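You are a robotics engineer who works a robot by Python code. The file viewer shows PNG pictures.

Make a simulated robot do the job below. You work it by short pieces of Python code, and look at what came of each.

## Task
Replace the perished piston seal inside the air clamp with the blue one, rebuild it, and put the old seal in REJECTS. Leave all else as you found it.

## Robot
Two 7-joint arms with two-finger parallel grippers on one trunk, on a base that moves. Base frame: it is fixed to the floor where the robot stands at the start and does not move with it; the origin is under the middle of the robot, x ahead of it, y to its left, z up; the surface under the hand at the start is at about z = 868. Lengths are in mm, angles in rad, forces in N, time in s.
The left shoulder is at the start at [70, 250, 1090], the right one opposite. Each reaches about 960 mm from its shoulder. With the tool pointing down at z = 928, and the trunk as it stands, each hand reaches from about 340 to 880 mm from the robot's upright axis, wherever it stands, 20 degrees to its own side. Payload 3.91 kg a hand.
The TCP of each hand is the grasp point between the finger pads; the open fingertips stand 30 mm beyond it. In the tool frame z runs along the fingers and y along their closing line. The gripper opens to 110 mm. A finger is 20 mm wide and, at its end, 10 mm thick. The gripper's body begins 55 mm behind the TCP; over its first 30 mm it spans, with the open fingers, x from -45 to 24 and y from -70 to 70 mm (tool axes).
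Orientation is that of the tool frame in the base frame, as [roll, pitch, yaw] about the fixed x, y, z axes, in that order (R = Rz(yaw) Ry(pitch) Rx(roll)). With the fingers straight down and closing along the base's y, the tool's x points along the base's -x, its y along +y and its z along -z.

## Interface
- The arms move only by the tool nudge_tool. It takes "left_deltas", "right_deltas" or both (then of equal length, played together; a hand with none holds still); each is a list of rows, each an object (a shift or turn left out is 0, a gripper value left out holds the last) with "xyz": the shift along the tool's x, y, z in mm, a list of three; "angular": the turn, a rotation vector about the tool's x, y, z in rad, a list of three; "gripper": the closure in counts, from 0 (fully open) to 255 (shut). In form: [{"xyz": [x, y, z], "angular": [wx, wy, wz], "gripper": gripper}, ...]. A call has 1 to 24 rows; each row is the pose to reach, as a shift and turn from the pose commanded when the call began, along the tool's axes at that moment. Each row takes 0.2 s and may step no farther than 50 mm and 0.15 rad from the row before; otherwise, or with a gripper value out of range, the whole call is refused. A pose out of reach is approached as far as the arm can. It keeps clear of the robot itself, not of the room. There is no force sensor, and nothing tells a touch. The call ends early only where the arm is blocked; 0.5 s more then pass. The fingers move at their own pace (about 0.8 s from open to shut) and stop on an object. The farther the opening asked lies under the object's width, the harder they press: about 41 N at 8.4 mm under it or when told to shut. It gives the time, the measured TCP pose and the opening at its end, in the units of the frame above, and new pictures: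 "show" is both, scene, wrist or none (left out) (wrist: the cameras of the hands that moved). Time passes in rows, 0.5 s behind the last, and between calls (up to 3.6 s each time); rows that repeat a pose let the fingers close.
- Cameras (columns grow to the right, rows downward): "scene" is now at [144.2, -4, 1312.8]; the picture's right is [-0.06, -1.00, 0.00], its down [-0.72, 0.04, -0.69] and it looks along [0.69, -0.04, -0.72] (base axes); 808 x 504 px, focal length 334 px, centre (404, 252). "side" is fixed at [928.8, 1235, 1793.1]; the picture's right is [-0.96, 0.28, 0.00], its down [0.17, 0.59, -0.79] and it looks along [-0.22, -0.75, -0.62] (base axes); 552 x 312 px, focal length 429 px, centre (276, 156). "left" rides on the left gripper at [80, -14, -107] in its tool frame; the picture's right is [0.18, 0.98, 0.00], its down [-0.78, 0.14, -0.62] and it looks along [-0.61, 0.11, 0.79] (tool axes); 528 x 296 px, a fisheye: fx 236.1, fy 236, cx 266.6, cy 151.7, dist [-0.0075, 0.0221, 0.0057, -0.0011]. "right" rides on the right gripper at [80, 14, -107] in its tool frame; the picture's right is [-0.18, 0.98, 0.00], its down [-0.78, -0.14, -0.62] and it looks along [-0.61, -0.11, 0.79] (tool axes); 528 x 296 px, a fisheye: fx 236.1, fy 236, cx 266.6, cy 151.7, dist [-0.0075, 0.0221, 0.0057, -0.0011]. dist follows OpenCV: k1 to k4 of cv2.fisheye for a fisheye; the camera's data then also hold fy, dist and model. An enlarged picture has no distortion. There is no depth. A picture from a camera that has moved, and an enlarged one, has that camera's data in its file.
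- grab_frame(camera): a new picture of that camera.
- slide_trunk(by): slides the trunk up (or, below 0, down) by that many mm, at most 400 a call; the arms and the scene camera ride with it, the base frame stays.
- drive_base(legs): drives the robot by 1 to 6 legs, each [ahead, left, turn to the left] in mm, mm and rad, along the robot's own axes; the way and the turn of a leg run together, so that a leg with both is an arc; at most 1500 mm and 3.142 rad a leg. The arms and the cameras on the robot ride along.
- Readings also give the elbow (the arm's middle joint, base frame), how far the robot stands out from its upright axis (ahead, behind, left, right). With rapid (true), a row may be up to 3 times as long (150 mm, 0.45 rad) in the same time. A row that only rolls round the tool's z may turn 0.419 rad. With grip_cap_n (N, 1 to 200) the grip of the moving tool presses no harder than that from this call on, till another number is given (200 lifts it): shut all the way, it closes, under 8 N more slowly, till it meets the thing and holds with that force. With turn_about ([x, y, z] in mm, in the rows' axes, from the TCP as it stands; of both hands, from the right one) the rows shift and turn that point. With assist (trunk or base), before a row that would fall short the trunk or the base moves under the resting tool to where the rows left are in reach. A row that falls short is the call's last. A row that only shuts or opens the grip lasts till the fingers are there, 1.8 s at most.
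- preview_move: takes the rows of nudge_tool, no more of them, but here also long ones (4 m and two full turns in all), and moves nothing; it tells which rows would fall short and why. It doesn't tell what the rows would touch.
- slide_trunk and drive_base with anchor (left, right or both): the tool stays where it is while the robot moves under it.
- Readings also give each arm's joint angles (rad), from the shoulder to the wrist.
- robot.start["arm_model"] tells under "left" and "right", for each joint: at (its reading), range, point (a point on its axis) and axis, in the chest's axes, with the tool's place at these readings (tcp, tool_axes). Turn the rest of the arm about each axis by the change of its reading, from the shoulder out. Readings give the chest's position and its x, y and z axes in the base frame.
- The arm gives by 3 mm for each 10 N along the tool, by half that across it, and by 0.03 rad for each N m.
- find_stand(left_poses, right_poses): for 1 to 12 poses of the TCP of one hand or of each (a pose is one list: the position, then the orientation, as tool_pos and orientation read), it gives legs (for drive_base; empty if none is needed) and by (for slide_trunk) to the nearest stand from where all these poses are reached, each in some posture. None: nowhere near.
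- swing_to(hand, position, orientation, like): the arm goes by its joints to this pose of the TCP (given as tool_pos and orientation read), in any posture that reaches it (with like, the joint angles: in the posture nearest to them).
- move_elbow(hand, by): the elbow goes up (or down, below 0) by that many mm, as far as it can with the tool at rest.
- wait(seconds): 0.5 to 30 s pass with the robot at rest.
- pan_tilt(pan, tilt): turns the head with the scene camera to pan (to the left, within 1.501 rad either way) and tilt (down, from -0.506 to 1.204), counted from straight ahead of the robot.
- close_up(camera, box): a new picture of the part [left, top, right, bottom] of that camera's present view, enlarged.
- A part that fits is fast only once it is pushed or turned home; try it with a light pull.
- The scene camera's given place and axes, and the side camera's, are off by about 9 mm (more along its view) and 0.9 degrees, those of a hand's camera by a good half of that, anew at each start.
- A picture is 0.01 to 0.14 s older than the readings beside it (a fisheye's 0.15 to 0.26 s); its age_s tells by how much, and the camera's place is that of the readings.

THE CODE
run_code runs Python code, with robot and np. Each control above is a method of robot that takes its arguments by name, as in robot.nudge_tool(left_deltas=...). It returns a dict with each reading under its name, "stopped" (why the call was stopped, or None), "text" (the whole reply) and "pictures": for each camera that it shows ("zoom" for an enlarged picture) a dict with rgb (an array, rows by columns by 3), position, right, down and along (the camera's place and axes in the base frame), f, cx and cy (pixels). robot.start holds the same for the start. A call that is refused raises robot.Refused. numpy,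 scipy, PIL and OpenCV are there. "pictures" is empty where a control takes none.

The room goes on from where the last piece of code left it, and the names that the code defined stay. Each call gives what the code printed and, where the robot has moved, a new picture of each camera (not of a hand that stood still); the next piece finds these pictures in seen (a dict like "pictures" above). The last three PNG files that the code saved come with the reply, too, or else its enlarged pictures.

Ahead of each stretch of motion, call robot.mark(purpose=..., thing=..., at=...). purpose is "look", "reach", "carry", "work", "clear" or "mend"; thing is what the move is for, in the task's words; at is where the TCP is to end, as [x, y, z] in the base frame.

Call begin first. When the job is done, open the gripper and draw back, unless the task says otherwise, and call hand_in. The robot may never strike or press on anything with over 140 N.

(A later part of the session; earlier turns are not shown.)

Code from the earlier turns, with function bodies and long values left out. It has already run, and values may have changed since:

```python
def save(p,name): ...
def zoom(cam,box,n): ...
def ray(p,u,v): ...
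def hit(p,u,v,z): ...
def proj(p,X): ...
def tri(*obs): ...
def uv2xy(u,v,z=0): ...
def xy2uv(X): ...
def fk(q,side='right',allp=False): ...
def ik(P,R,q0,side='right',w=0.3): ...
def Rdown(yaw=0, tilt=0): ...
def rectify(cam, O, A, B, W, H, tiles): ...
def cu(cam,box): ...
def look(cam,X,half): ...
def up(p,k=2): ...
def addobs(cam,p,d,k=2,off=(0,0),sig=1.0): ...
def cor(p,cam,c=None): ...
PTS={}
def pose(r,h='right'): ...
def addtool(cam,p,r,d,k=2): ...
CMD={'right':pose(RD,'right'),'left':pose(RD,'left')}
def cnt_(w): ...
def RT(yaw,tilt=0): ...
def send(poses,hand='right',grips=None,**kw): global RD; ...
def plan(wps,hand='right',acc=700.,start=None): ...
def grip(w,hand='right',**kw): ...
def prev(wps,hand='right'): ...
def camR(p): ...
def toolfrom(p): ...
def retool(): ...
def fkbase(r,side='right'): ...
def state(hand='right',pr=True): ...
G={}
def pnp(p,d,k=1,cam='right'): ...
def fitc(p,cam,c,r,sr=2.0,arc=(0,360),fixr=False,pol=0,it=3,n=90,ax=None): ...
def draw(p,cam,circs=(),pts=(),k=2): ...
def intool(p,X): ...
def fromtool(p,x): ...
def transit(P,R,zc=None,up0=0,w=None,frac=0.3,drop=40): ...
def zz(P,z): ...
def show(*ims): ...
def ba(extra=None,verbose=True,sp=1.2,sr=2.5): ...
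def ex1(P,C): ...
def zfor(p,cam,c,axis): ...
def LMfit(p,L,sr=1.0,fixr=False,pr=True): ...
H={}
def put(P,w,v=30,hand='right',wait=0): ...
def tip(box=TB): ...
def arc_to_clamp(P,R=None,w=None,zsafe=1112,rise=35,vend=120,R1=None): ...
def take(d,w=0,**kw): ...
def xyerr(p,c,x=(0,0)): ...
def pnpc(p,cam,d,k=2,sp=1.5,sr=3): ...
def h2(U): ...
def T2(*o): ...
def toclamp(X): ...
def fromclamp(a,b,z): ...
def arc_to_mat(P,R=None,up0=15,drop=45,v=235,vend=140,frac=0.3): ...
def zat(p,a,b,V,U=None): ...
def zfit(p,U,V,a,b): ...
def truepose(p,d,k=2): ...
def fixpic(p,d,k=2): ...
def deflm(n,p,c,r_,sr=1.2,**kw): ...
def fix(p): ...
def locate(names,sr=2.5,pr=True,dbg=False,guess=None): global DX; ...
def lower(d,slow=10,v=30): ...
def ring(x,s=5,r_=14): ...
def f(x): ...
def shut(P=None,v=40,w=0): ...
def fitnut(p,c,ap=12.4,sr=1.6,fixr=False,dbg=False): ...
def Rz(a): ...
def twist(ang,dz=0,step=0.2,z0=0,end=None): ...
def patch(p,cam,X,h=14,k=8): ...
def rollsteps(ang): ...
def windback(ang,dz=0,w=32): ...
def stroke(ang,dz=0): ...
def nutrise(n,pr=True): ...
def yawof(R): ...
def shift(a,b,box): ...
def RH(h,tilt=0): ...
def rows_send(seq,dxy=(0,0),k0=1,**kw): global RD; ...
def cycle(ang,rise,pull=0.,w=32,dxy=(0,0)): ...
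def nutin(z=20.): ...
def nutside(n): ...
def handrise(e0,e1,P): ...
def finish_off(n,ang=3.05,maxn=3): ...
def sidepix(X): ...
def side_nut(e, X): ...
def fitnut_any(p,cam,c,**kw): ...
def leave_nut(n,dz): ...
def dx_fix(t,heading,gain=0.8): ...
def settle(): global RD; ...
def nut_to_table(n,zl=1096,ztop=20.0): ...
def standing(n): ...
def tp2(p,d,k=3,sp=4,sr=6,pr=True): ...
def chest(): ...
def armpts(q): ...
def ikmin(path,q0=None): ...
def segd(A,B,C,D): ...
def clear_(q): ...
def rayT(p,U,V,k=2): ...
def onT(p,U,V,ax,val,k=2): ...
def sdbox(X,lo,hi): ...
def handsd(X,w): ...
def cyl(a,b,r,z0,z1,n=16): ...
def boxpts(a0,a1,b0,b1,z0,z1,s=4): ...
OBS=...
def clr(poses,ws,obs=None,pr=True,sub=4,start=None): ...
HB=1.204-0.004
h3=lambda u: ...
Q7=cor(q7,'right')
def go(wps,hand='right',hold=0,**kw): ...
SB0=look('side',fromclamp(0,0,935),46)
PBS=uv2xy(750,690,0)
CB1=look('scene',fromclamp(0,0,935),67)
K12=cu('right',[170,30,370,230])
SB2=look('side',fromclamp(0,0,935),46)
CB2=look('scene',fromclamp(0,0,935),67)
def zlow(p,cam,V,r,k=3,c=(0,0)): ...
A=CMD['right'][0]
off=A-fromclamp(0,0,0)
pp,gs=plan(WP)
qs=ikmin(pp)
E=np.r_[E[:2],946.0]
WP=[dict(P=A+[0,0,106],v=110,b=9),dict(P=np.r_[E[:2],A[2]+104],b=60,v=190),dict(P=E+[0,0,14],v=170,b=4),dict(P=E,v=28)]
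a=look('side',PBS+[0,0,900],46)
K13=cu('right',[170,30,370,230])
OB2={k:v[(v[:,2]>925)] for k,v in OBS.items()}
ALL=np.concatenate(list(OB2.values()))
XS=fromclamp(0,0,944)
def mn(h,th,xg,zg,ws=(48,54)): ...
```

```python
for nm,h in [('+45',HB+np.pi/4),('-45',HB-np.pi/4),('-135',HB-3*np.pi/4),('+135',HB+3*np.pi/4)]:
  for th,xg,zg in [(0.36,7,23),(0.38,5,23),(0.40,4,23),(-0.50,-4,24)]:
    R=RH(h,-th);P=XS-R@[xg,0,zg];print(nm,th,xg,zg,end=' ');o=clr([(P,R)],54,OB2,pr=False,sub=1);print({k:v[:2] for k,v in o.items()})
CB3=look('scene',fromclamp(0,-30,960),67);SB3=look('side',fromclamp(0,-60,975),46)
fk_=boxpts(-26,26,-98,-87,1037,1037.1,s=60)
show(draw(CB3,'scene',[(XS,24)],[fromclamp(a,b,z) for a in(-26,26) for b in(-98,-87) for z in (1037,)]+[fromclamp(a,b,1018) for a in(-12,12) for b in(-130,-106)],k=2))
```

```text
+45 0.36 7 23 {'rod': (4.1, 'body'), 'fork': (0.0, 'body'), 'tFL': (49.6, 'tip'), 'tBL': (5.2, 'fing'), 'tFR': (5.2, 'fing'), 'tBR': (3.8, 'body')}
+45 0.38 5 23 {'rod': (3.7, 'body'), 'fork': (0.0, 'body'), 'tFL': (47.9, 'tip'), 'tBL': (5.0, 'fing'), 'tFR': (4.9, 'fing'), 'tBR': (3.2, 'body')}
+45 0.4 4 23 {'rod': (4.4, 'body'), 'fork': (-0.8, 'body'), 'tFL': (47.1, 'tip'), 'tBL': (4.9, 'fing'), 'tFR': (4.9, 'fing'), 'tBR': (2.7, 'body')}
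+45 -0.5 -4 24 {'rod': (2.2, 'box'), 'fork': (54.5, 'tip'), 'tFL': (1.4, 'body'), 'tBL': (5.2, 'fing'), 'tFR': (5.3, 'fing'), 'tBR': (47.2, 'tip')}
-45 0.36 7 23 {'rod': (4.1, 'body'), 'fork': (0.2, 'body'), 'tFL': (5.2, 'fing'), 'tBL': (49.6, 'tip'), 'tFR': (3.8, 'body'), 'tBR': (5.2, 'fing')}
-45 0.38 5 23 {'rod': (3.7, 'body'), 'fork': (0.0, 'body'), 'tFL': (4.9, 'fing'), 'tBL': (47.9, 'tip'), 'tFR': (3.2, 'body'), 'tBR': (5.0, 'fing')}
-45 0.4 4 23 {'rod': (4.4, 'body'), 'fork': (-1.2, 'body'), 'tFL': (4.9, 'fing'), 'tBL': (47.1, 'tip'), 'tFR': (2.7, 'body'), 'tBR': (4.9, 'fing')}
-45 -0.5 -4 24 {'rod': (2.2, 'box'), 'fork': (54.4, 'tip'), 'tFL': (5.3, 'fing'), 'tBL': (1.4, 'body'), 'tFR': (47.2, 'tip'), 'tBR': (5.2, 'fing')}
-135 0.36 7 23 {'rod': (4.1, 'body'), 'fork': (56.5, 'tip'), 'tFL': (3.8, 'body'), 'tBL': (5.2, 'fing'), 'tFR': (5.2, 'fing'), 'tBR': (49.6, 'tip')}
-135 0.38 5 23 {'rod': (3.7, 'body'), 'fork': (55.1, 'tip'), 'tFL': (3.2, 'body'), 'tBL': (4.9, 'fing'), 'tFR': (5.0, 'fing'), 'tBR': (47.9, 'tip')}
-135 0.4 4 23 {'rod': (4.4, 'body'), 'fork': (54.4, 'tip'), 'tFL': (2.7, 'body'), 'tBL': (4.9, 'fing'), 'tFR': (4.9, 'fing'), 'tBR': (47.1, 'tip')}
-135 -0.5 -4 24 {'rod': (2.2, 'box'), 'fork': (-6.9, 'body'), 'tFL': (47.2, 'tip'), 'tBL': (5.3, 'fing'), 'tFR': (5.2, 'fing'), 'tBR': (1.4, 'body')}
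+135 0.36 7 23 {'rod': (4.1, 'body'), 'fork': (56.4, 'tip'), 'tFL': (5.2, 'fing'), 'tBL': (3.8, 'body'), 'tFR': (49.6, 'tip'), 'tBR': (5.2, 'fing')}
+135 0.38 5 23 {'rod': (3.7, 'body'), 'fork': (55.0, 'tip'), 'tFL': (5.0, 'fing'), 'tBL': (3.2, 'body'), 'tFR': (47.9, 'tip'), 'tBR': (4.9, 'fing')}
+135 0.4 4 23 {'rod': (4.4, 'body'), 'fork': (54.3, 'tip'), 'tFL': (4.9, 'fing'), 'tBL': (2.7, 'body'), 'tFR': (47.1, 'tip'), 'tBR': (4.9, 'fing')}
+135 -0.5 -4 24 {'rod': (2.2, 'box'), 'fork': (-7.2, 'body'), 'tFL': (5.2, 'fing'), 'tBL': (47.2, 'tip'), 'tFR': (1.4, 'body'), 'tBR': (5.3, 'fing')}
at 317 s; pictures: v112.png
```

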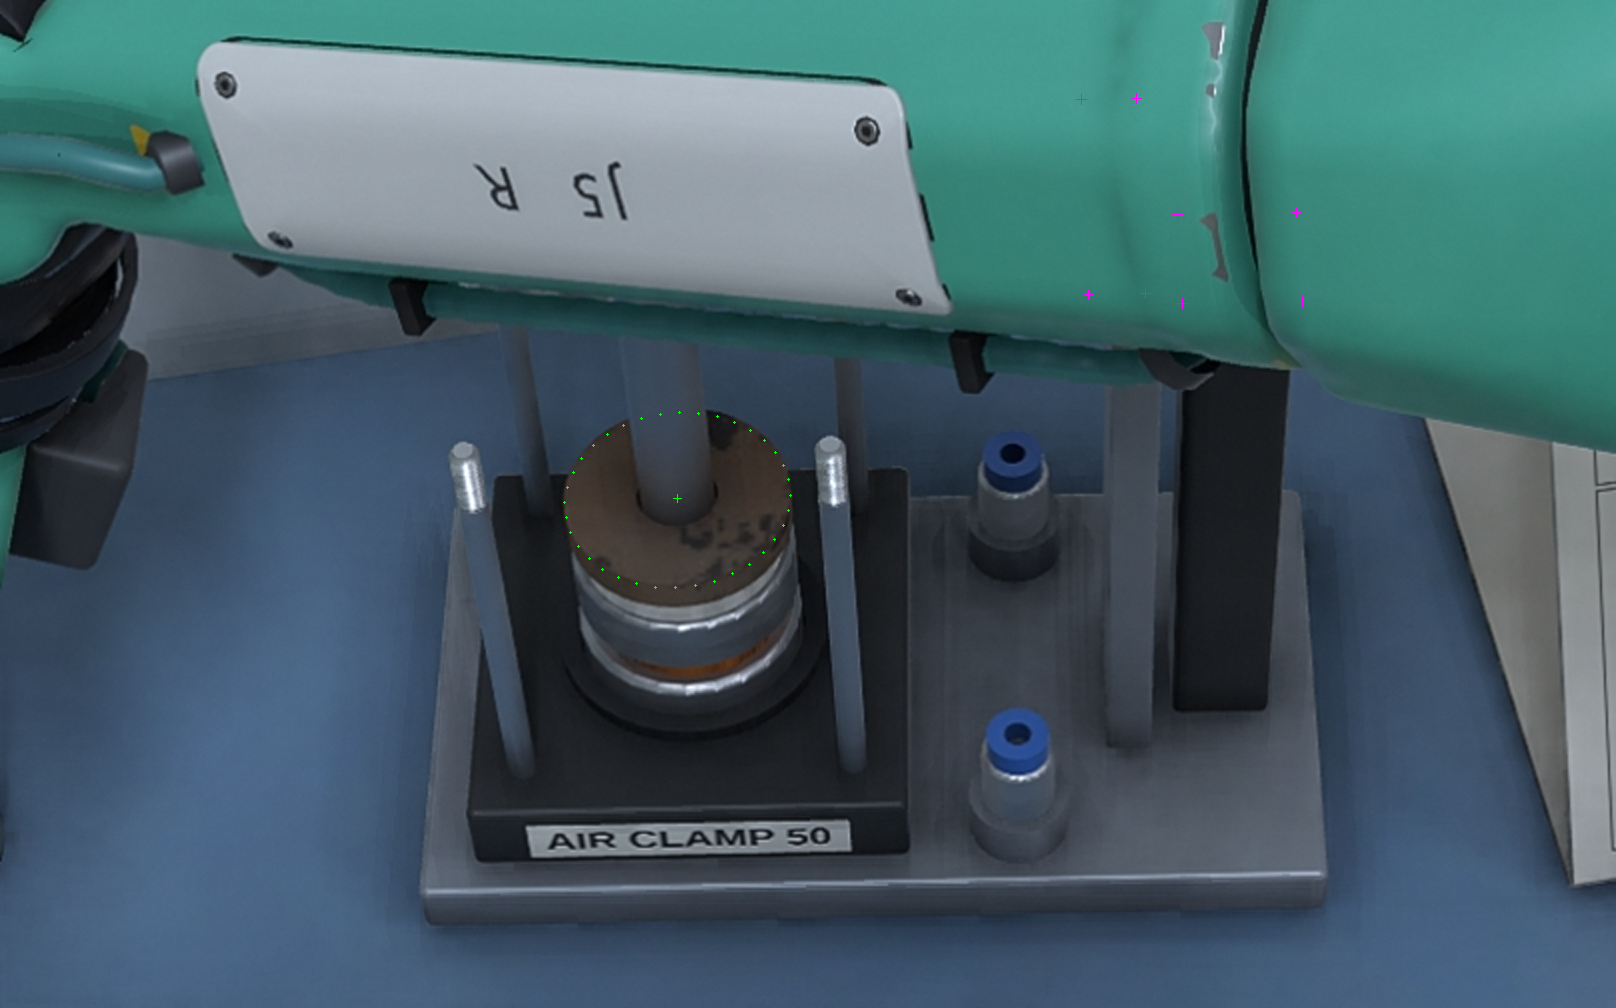

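```python
q12=tp2(K12,dict(tipFL=(293,356),tipBL=(725,281),tipFR=(375,758),bFL2=(339,292),bBL2=(725,219),fit2=(737,721),fit=(457,760)),k=2,sp=1.5,sr=2.5)
Q=cor(q12,'right')
for U,V in [(541,771),(667,759)]: print(toclamp(hit(Q,h2(U),h2(V),872.5)).round(1))
for U,V in [(781,1271),(994,1247)]: print(toclamp(hit(Q7,h3(U),h3(V),872.5)).round(1))
sc=pnpc(CB1,'scene',dict(tipFL=(596,372),tipBL=(621,104),tipFR=(962,365),fit=(1151,655),fit2=(1146,375),rod=(766,61)),sp=1.5,sr=2)
def onC(q,U,V,ax,val,k=2):
    o,d=ray(q,(U+.5)/k-.5,(V+.5)/k-.5);o2=toclamp(o);d2=toclamp(o+d)-o2;return (o2+d2*(val-o2[ax])/d2[ax]).round(1)
print('foot',onC(sc,1241,669,2,872.5),onC(sc,1285,668,2,872.5))
for U,V in [(1247,183),(1297,182),(1250,229),(1241,40),(1242,68)]: print([onC(sc,U,V,0,a) for a in (-22,-19,-14.5,14.5,20)])
```

```text
true [ 836.37  327.85 1049.15] [  -0.19   -9.15 1049.15] true-cmd [ -36.99 -183.9   103.15] rot [0.6 4.7 5.1] rms 0.52
{'tipFL': [-0.1, 0.5], 'tipBL': [0.6, -0.3], 'tipFR': [0.2, 0.2], 'bFL2': [0.0, 0.5], 'bBL2': [0.0, -0.1], 'fit2': [-0.7, 0.4], 'fit': [-0.3, -1.4]}
[-19.8 -91.4 872.5]
[ 19.6 -92.7 872.5]
[-20.9 -92.3 872.5]
[ 19.7 -92.7 872.5]
pnp [ 1.4  1.3  2.3  0.2 -2.2  0.4] rms px 0.59
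foot [-18.4 -91.3 872.5] [ -18.3 -101.2  872.5]
[array([ -22. ,  -91.9, 1039.8]), array([ -19. ,  -92. , 1036.4]), array([ -14.5,  -92.1, 1031.4]), array([ 14.5, -93. , 999.1]), array([ 20. , -93.2, 993. ])]
[array([ -22. , -101.5, 1039.8]), array([ -19. , -101.6, 1036.5]), array([ -14.5, -101.8, 1031.5]), array([  14.5, -103.3,  999.2]), array([  20. , -103.6,  993.1])]
[array([ -22. ,  -92.5, 1026.4]), array([ -19. ,  -92.6, 1023. ]), array([ -14.5,  -92.7, 1017.9]), array([ 14.5, -93.7, 984.8]), array([ 20. , -93.9, 978.6])]
[array([ -22. ,  -90.6, 1079.1]), array([ -19. ,  -90.7, 1076. ]), array([ -14.5,  -90.8, 1071.3]), array([  14.5,  -91.7, 1041.2]), array([  20. ,  -91.9, 1035.5])]
[array([ -22. ,  -90.8, 1071.6]), array([ -19. ,  -90.9, 1068.5]), array([ -14.5,  -91. , 1063.7]), array([  14.5,  -91.9, 1033.2]), array([  20. ,  -92.1, 1027.5])]
at 317 s; pictures: none, as the robot has not moved
```

```python
OBS['fork']=np.r_[boxpts(-20,20,-102,-92,872,1037),boxpts(-12,12,-132,-106,872,1018)]
OBS['rod']=np.r_[cyl(0,0,8,944,1025),cyl(0,0,6,1025,1053)]
HS=HB-np.pi/4-0.005
RS=RH(HS,-0.37);XIN=np.array([6,0,23.]);PS=XS-RS@XIN
clr([(PS,RS)],53);
H['barrel']=(CMD['right'][0]+[0,0,-1],CMD['right'][1])
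A=H['barrel'][0];E=PS+[0,0,30]-np.array([0.0,0.3,1.6])
WP=[dict(P=A+[0,0,110],b=50),dict(P=np.r_[E[:2]+(A[:2]-E[:2])*0.3,1104],R=RS,b=40,w=53),dict(P=np.r_[E[:2],1098],b=22),dict(P=E+[0,0,40],v=170,b=10),dict(P=E,v=90)]
pp,gs=plan(WP,start=H['barrel']);print(len(pp),gs);clr(pp,53);clr(pp[:7],72);prev(WP)
qs=ikmin(pp+[(PS,RS)]);print(qs[-1],clear_(qs[-1]))
```

```text
{'rod': (3.9, 'body', 0), 'fork': (3.5, 'body', 0), 'tFL': (5.5, 'fing', 0), 'tBL': (48.3, 'tip', 0), 'tFR': (3.5, 'body', 0), 'tBR': (5.7, 'fing', 0)}
14 [None, None, None, 132, 132, 132, 132, 132, 132, 132, 132, 132, 132, 132]
{'rod': (6.0, 'body', 13), 'fork': (10.7, 'body', 13), 'tFL': (5.7, 'fing', 13), 'tBL': (48.3, 'tip', 13), 'tFR': (29.5, 'fing', 13), 'tBR': (5.4, 'fing', 13)}
{'rod': (51.8, 'fing', 6), 'fork': (139.7, 'wrist', 6), 'tFL': (62.6, 'box', 0), 'tBL': (60.7, 'tip', 6), 'tFR': (119.4, 'tip', 6), 'tBR': (107.7, 'tip', 6)}
14 every row is in reach
[ 1.14  0.49 -1.62  1.45 -2.14  0.97  0.6 ] {'elbow': array([ 515.,  145., 1252.]), 'wrist': array([ 685.,  455., 1140.]), 'air': np.float64(167.0), 'el': np.float64(195.0)}
at 317 s; pictures: scene, side
```

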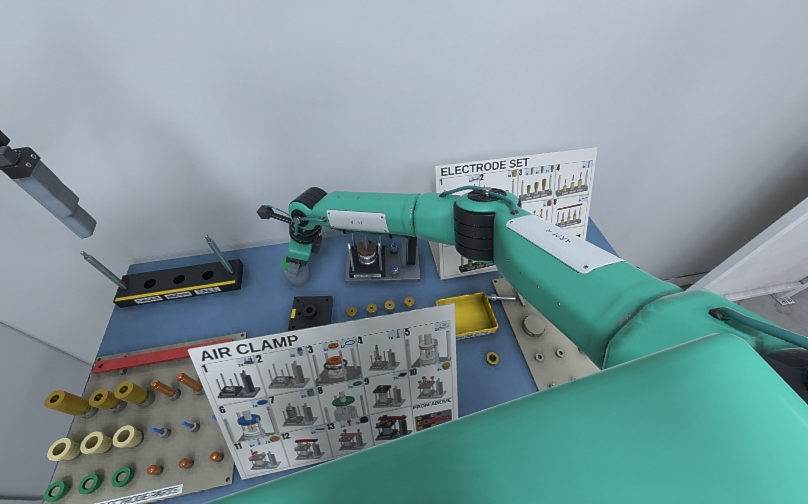

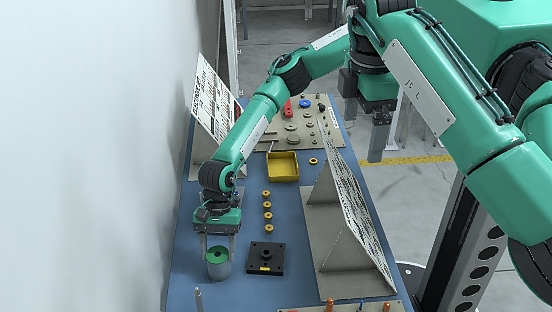

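```python
r=put(A,72,v=20)
robot.mark(purpose='reach',thing='old seal',at=[float(x) for x in PS])
E=PS+[0,0,52]-np.array([0.0,0.3,1.6])
WP=[dict(P=A+[0,0,110],b=50),dict(P=np.r_[E[:2]+(A[:2]-E[:2])*0.3,1104],R=RS,b=40,w=53),dict(P=np.r_[E[:2],1098],b=22),dict(P=E,v=130)]
r=go(WP,hold=1);state()
K14=cu('right',[170,30,370,230])
show(draw(K14,'right',[(XS,24),(PTS['rod'],5.8)],[PTS[n] for n in ['tipFL','tipBL','tipFR','tipBR','fit','fit2','bFL2','bBL2']],k=3))
```

```text
t 317.9 rows 3 meas [873.1 514.7 945.2] m-c [-0.3  2.9  0.2] rot mrad [-0. -0.  5.] w 72.2 q [ 1.12  0.05 -1.57  0.91 -1.73  0.92 -0.49] 
t 321.1 rows 14 meas [ 827.9  332.2 1013.1] m-c [ 0.8  1.7 -0.6] rot mrad [-2.  0. -0.] w 53.4 q [ 1.23  0.52 -1.64  1.53 -2.09  1.02  0.63] 
   cam-tool [ 827.9  329.1 1013.5] cam-c [ 0.9 -1.4 -0.2] rot [-3. -0.  2.]
at 321 s; pictures: scene, right, side, v113.png
```

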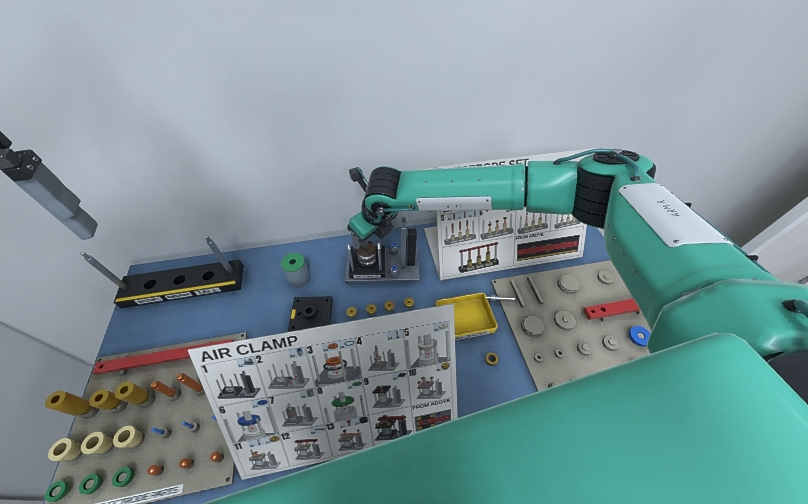

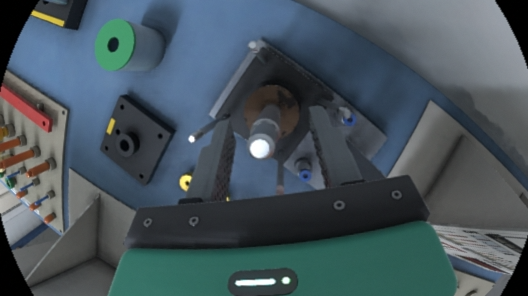

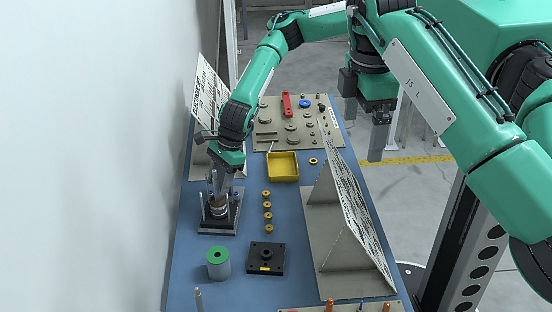

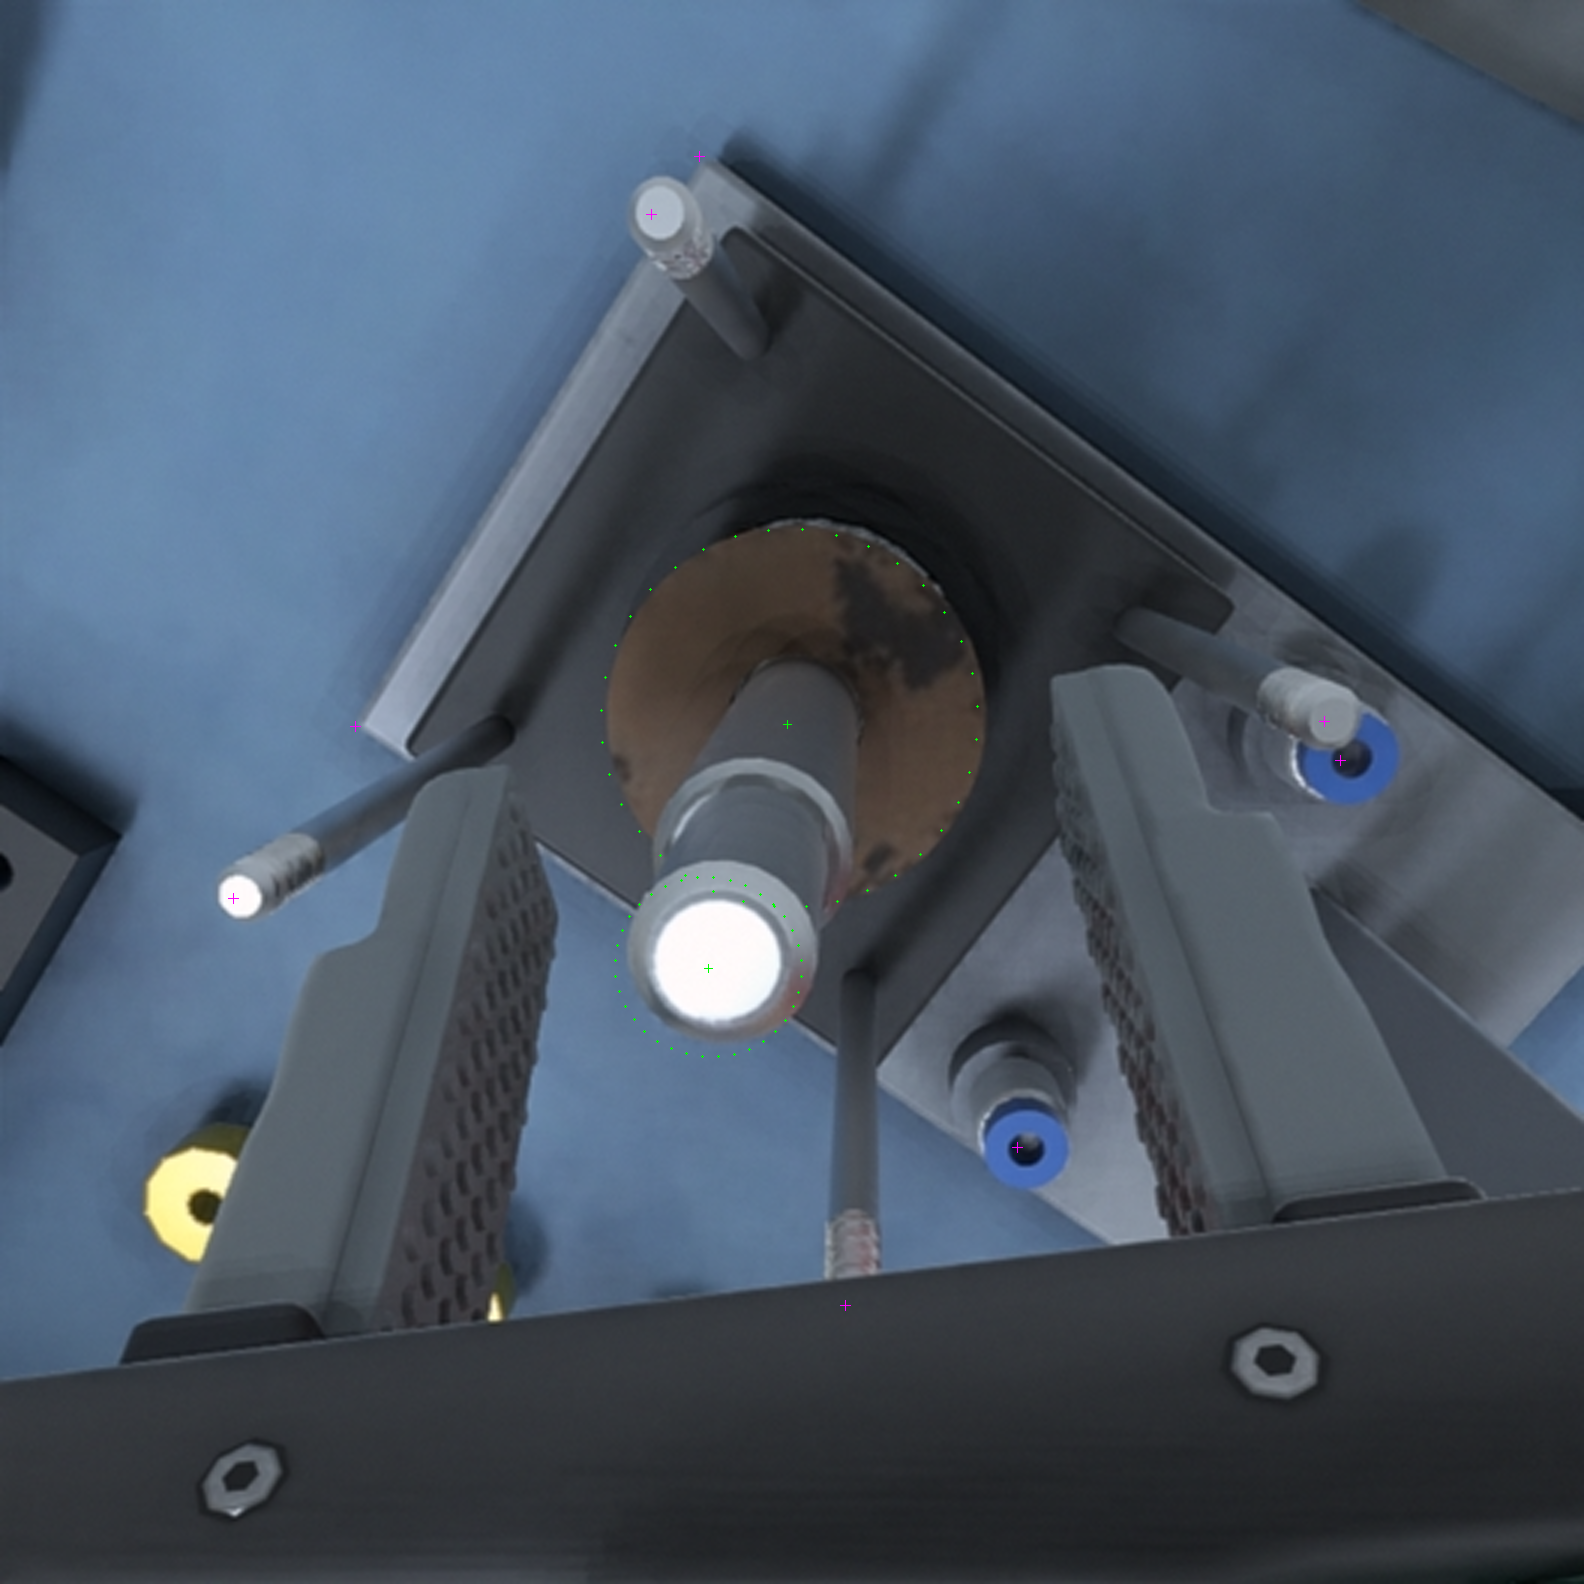

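```python
q14=tp2(K14,dict(tipFL=(240,896),tipBL=(660,211),tipBR=(1331,720),bFL2=(360,726),bBL2=(707,153),fit2=(1350,758),fit=(1025,1148),rod=(717,960)),k=3,sp=1.5,sr=2.5)
c,r_,qq=fitc(q14,'right',XS,24,sr=1.2,arc=[(-90,0),(50,170)]);print('seal',toclamp(c),r_,qq,intool(q14,c))
P,R=toolfrom(q14);tg=np.r_[c[:2],944]-R@XIN;d=tg-P;print(d)
clr([(P+[d[0],d[1],-10],R),(tg,R)],53.4,start=(P,R),sub=10);
a=look('side',fromclamp(0,0,985),46);show(up(a,3))
```

```text
true [ 827.48  329.7  1013.44] [  -9.15  -10.62 1013.44] true-cmd [ 0.41 -0.79 -0.23] rot [ 0.4 -0.9  1.7] rms 0.49
{'tipFL': [0.2, -0.5], 'tipBL': [-0.0, -0.2], 'tipBR': [0.6, -0.8], 'bFL2': [0.5, -0.3], 'bBL2': [-0.4, 0.6], 'fit2': [-0.6, 0.3], 'fit': [-0.4, -0.3], 'rod': [-0.1, 0.9]}
seal [  0.17   0.07 944.  ] 24.10220234095361 0.7115384615384616 [-12.01  -1.06  69.84]
[ -0.24   1.06 -50.19]
{'rod': (3.8, 'body', 1), 'fork': (3.4, 'body', 1), 'tFL': (5.3, 'fing', 1), 'tBL': (48.0, 'tip', 0), 'tFR': (3.4, 'body', 1), 'tBR': (5.2, 'fing', 0)}
at 321 s; pictures: v114.png
```

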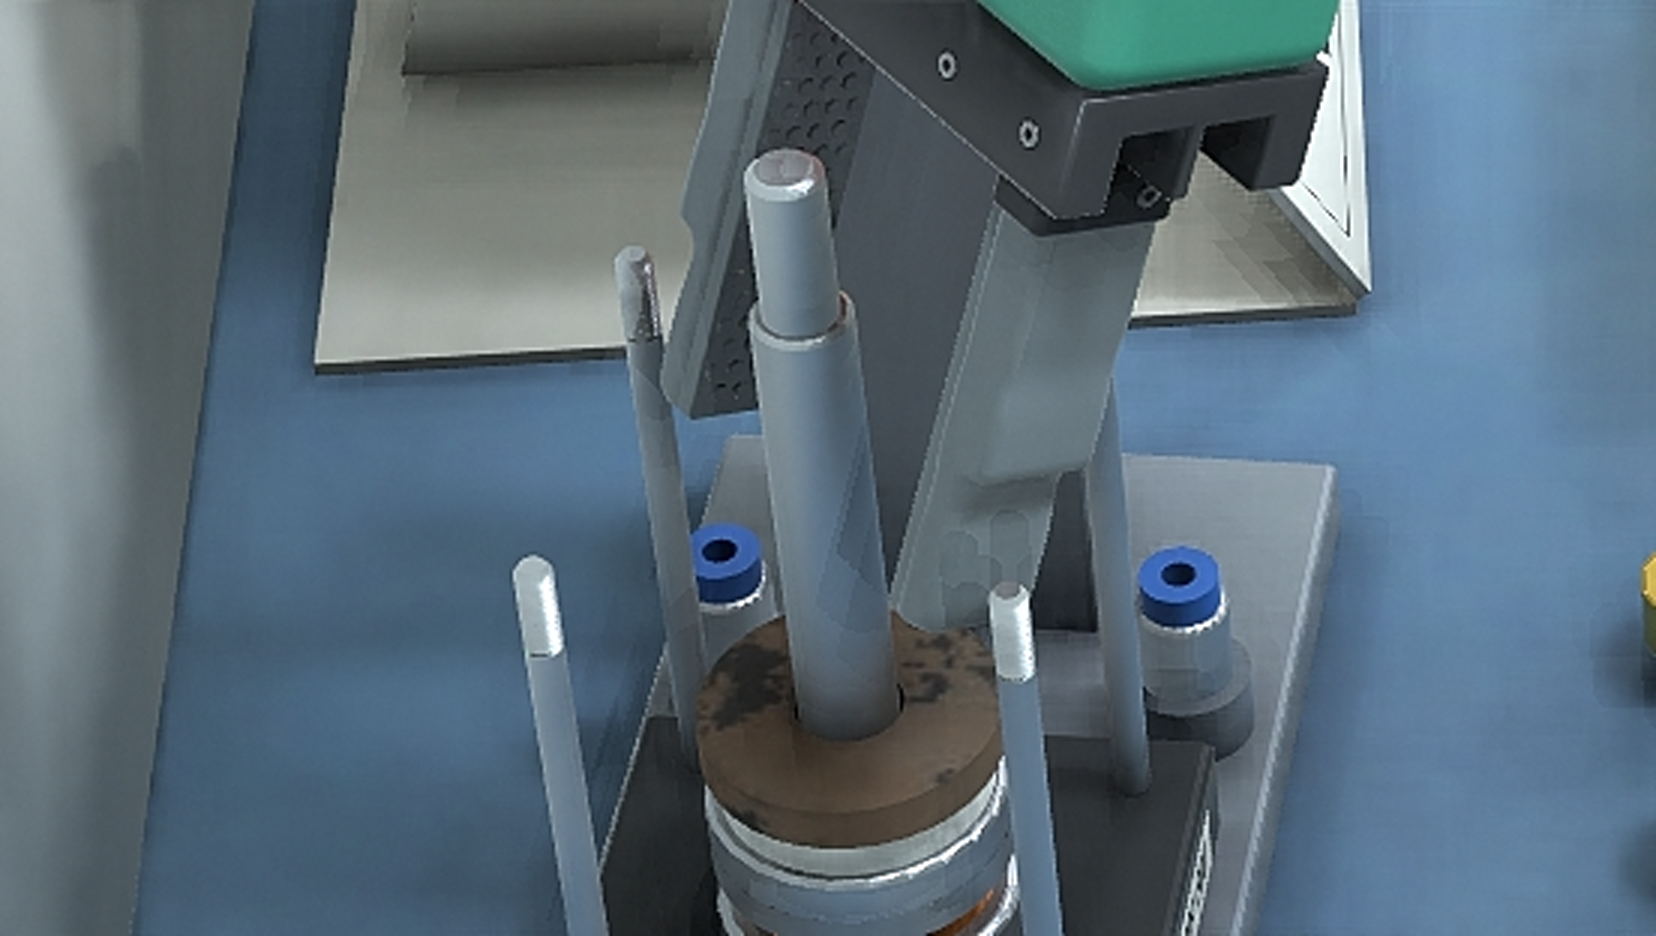

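```python
C0=CMD['right'][0]
r=go([dict(P=C0+[d[0],d[1]*0.7,-14],v=70,b=5),dict(P=C0+[d[0],d[1]*0.7,d[2]-0.3],v=55)],hold=1);state()
K15=cu('right',[170,30,370,230]);SS0=look('side',fromclamp(0,0,965),46)
show(draw(K15,'right',[(XS,24),(PTS['rod'],5.8)],[PTS[n] for n in ['tipFL','tipBL','tipFR','tipBR','fit','fit2','bFL2','bBL2']],k=3));show(up(SS0,3))
```

```text
t 322.4 rows 6 meas [824.8 332.1 962.1] m-c [-2.   0.9 -1.1] rot mrad [-2.  0. -0.] w 53.4 q [ 1.16  0.48 -1.65  1.46 -2.14  0.95  0.62] 
   cam-tool [825.1 331.1 962.9] cam-c [-1.7 -0.1 -0.3] rot [-2. -0.  2.]
at 322 s; pictures: scene, right, side, v115.png, v116.png
```

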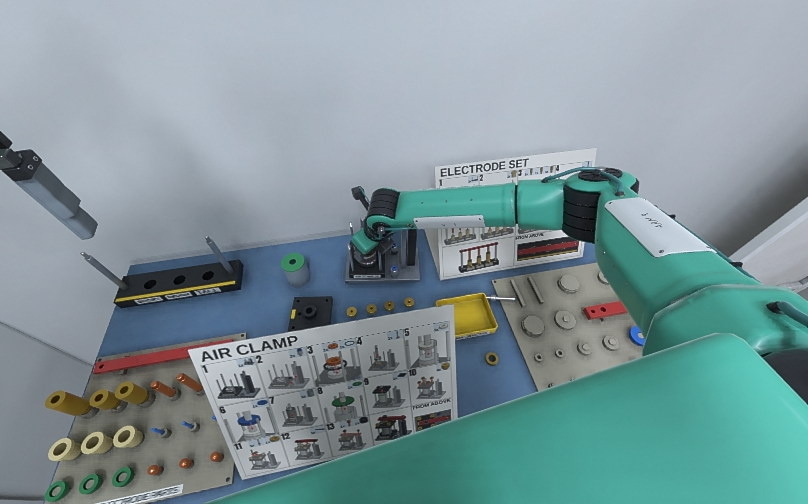

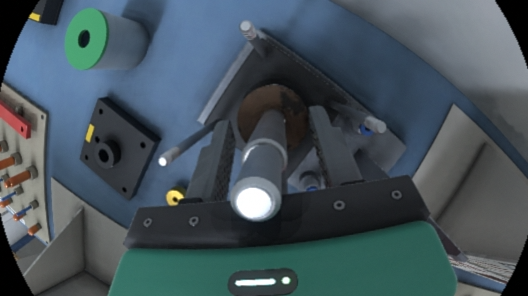

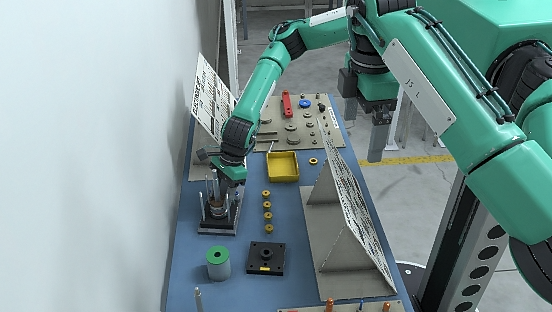

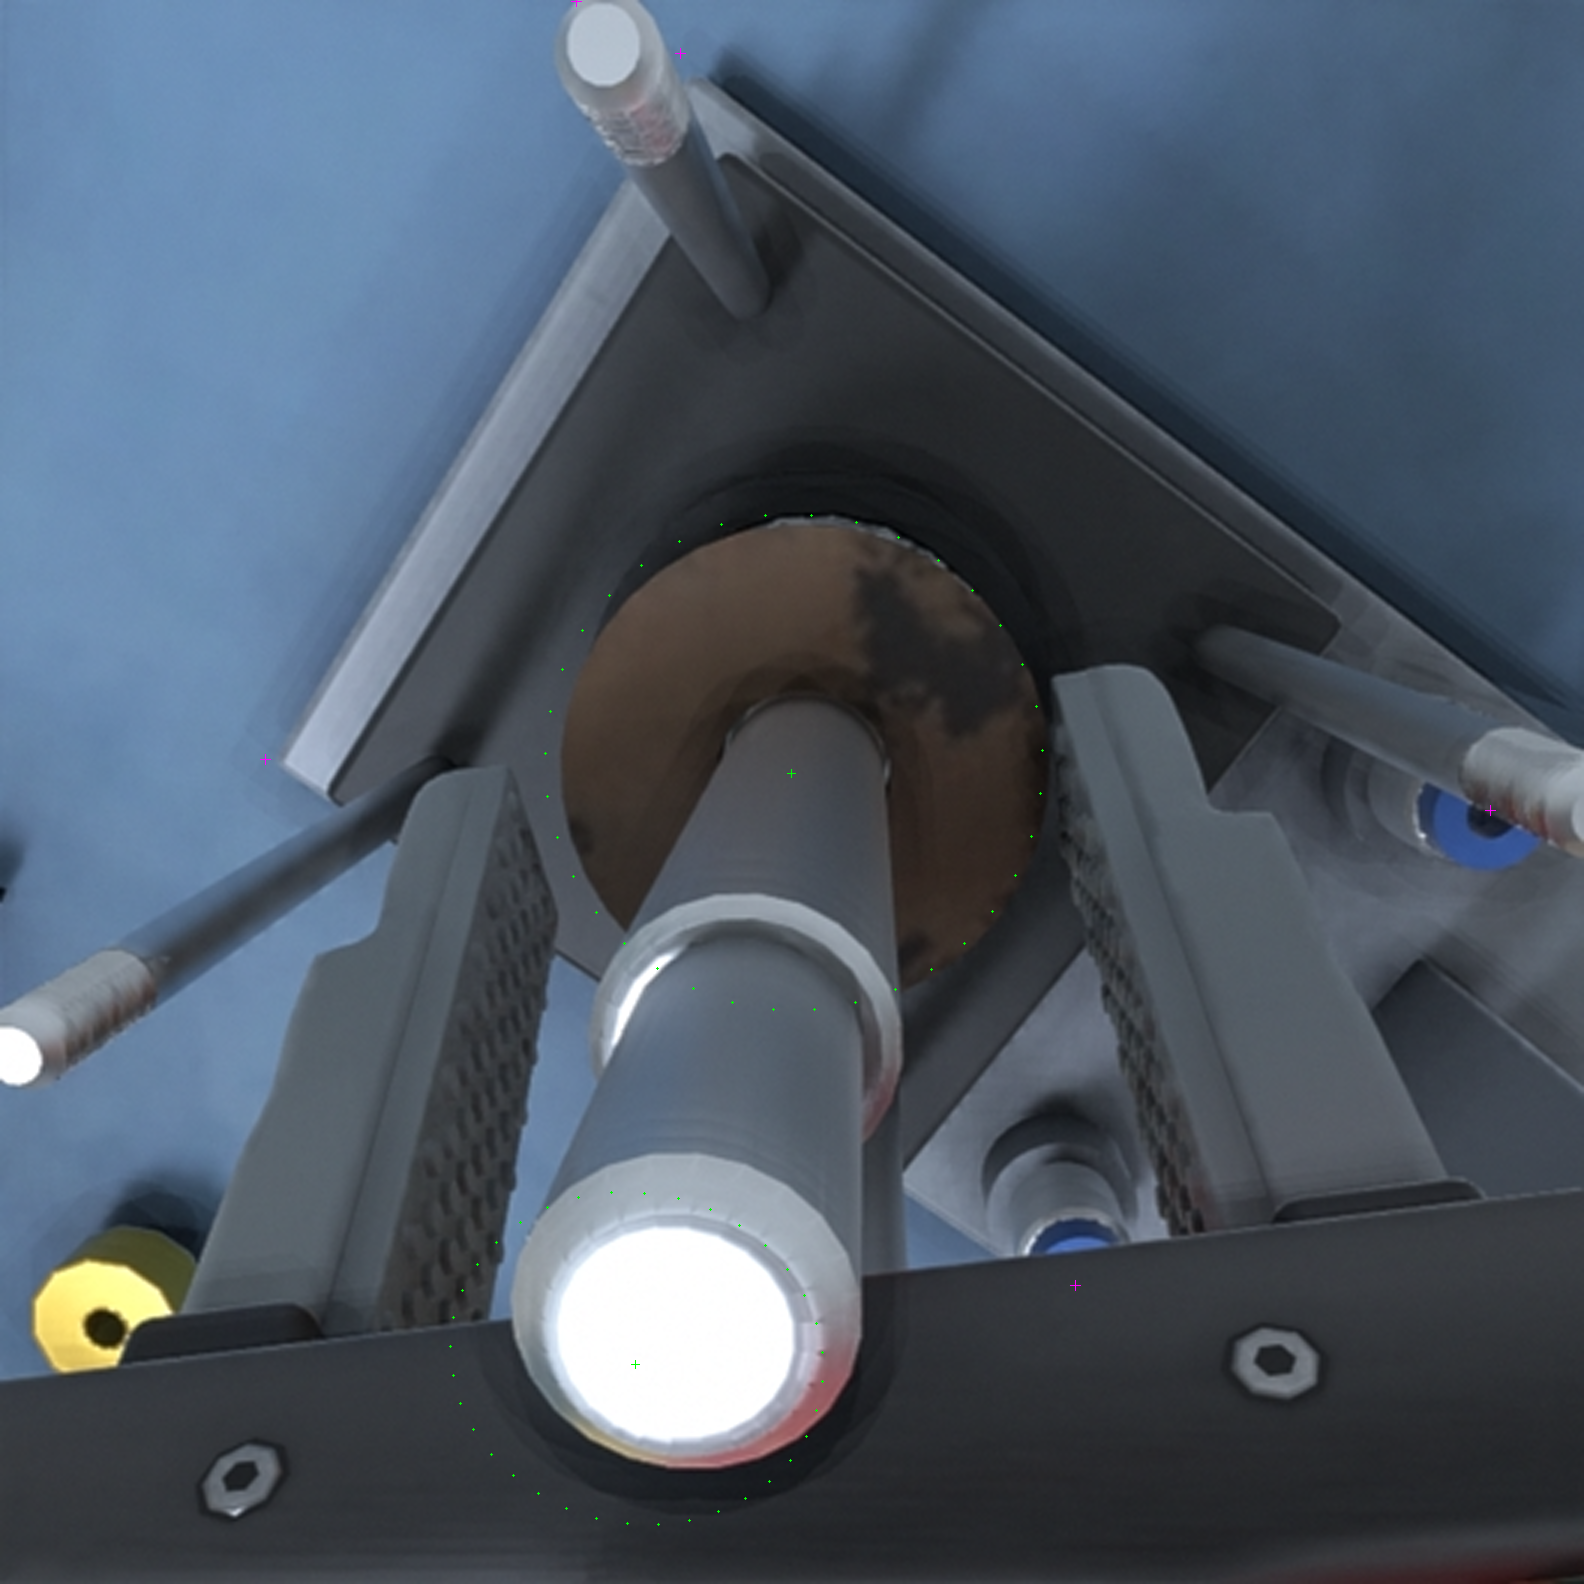

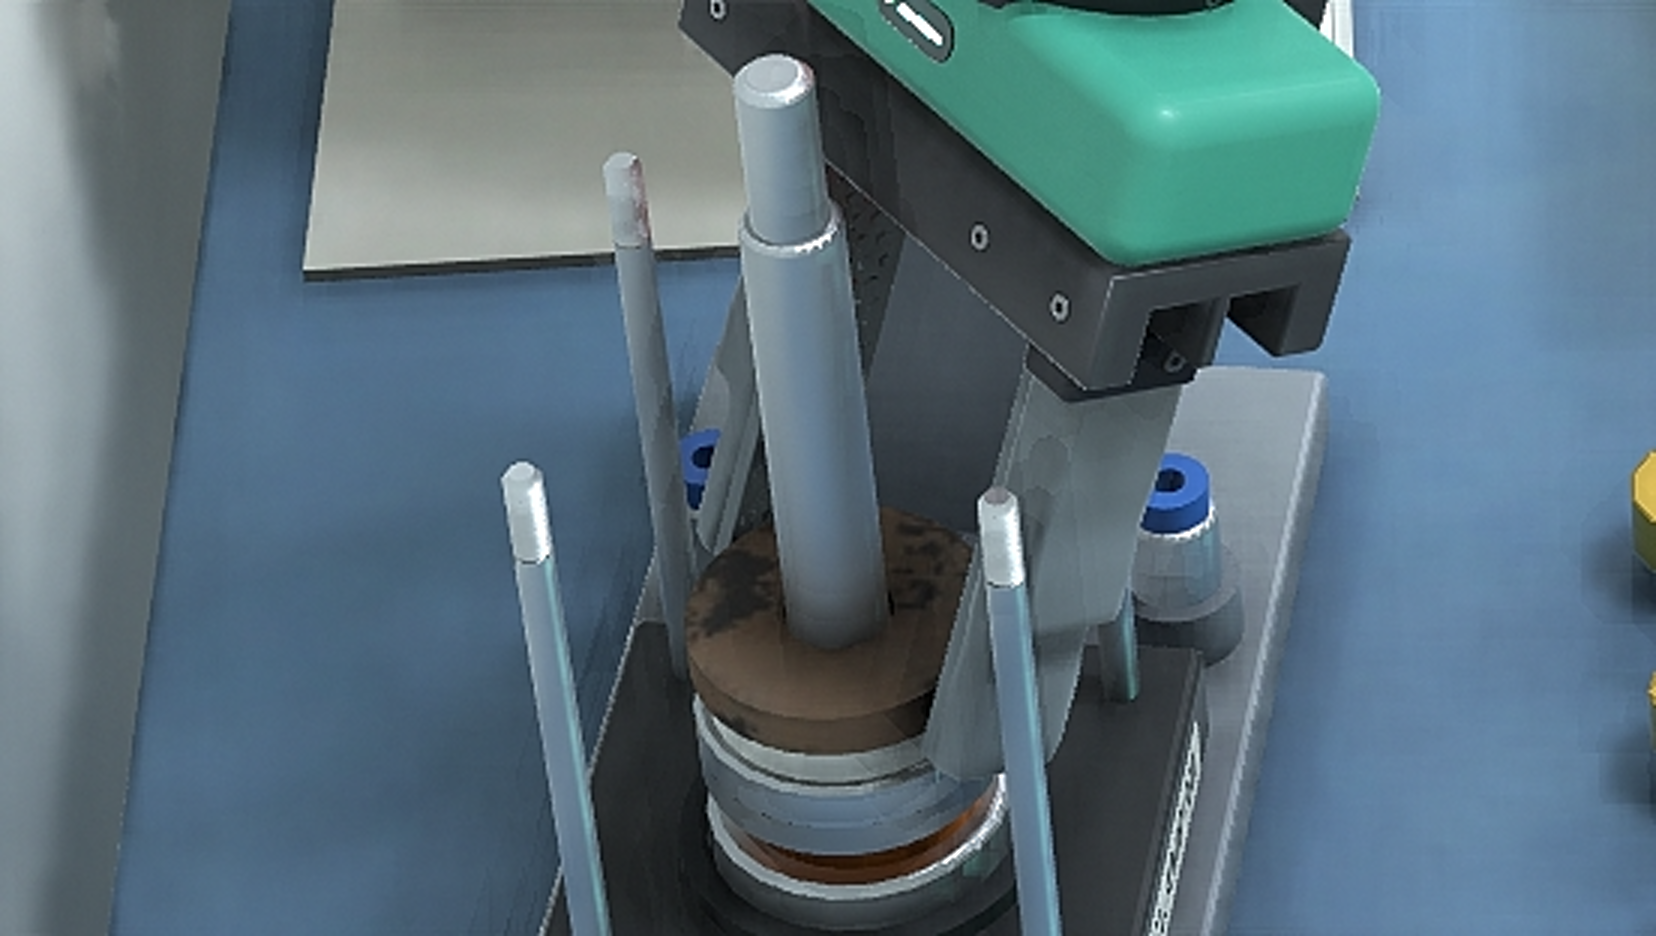

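```python
K15b=cu('right',[170,30,370,230]);print(K15['f'],K15['cx'],K15['cy'],K14['f'],K14['cx'],K14['cy'],K15['age_s'],np.abs(K15b['rgb'].astype(float)-K15['rgb']).mean())
q15=tp2(K15,dict(tipFL=(14,1054),tipBL=(603,44),bFL2=(279,764),bBL2=(700,74),fit2=(1487,815),rod=(676,1333)),k=3,sp=2,sr=2.5)
c,r_,qq=fitc(q15,'right',XS,24,sr=1.5,arc=[(-90,0),(50,150)]);print('seal',toclamp(c),r_,qq,intool(q15,c))
clr([toolfrom(q15)],53.4);
```

```text
528.9 253.6 327.5 528.9 253.6 327.5 0.232 0.9789454679369453
true [826.05 332.34 966.32] [-11.43  -8.66 966.32] true-cmd [-0.77  1.12  3.13] rot [ 0.5 -2.7  2.6] rms 0.92
{'tipFL': [0.5, -1.1], 'tipBL': [0.7, -0.2], 'bFL2': [1.1, 0.2], 'bBL2': [-2.5, -0.2], 'fit2': [0.2, 0.5], 'rod': [-0.3, 0.5]}
seal [  0.13   0.07 944.  ] 24.124711080691373 0.8723404255319149 [ 5.24  1.9  26.02]
{'rod': (4.4, 'body', 0), 'fork': (5.4, 'body', 0), 'tFL': (3.6, 'fing', 0), 'tBL': (48.1, 'tip', 0), 'tFR': (6.4, 'body', 0), 'tBR': (7.3, 'fing', 0)}
at 322 s; pictures: 630_zoom.png
```

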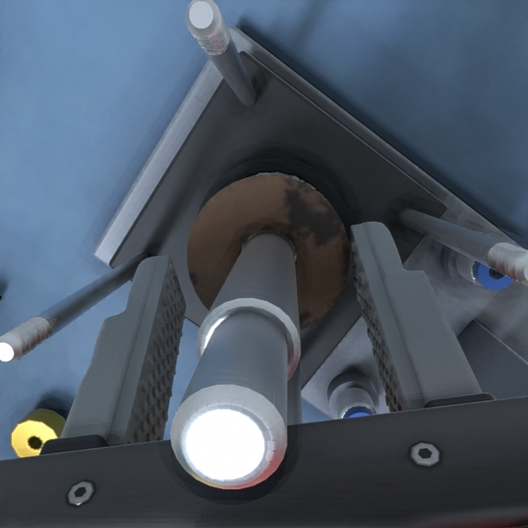

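```python
settle();state()
K16=cu('right',[150,10,390,250])
show(draw(K16,'right',[(XS,24),(PTS['rod'],5.8)],[PTS[n] for n in ['tipFL','tipBL','tipFR','tipBR','fit','fit2','bFL2','bBL2']],k=3))
```

```text
cam-tool [825.3 331.1 963.3] cam-c [-1.5 -0.1  0.1] rot [-2. -1.  2.]
at 323 s; pictures: scene, side, v117.png
```

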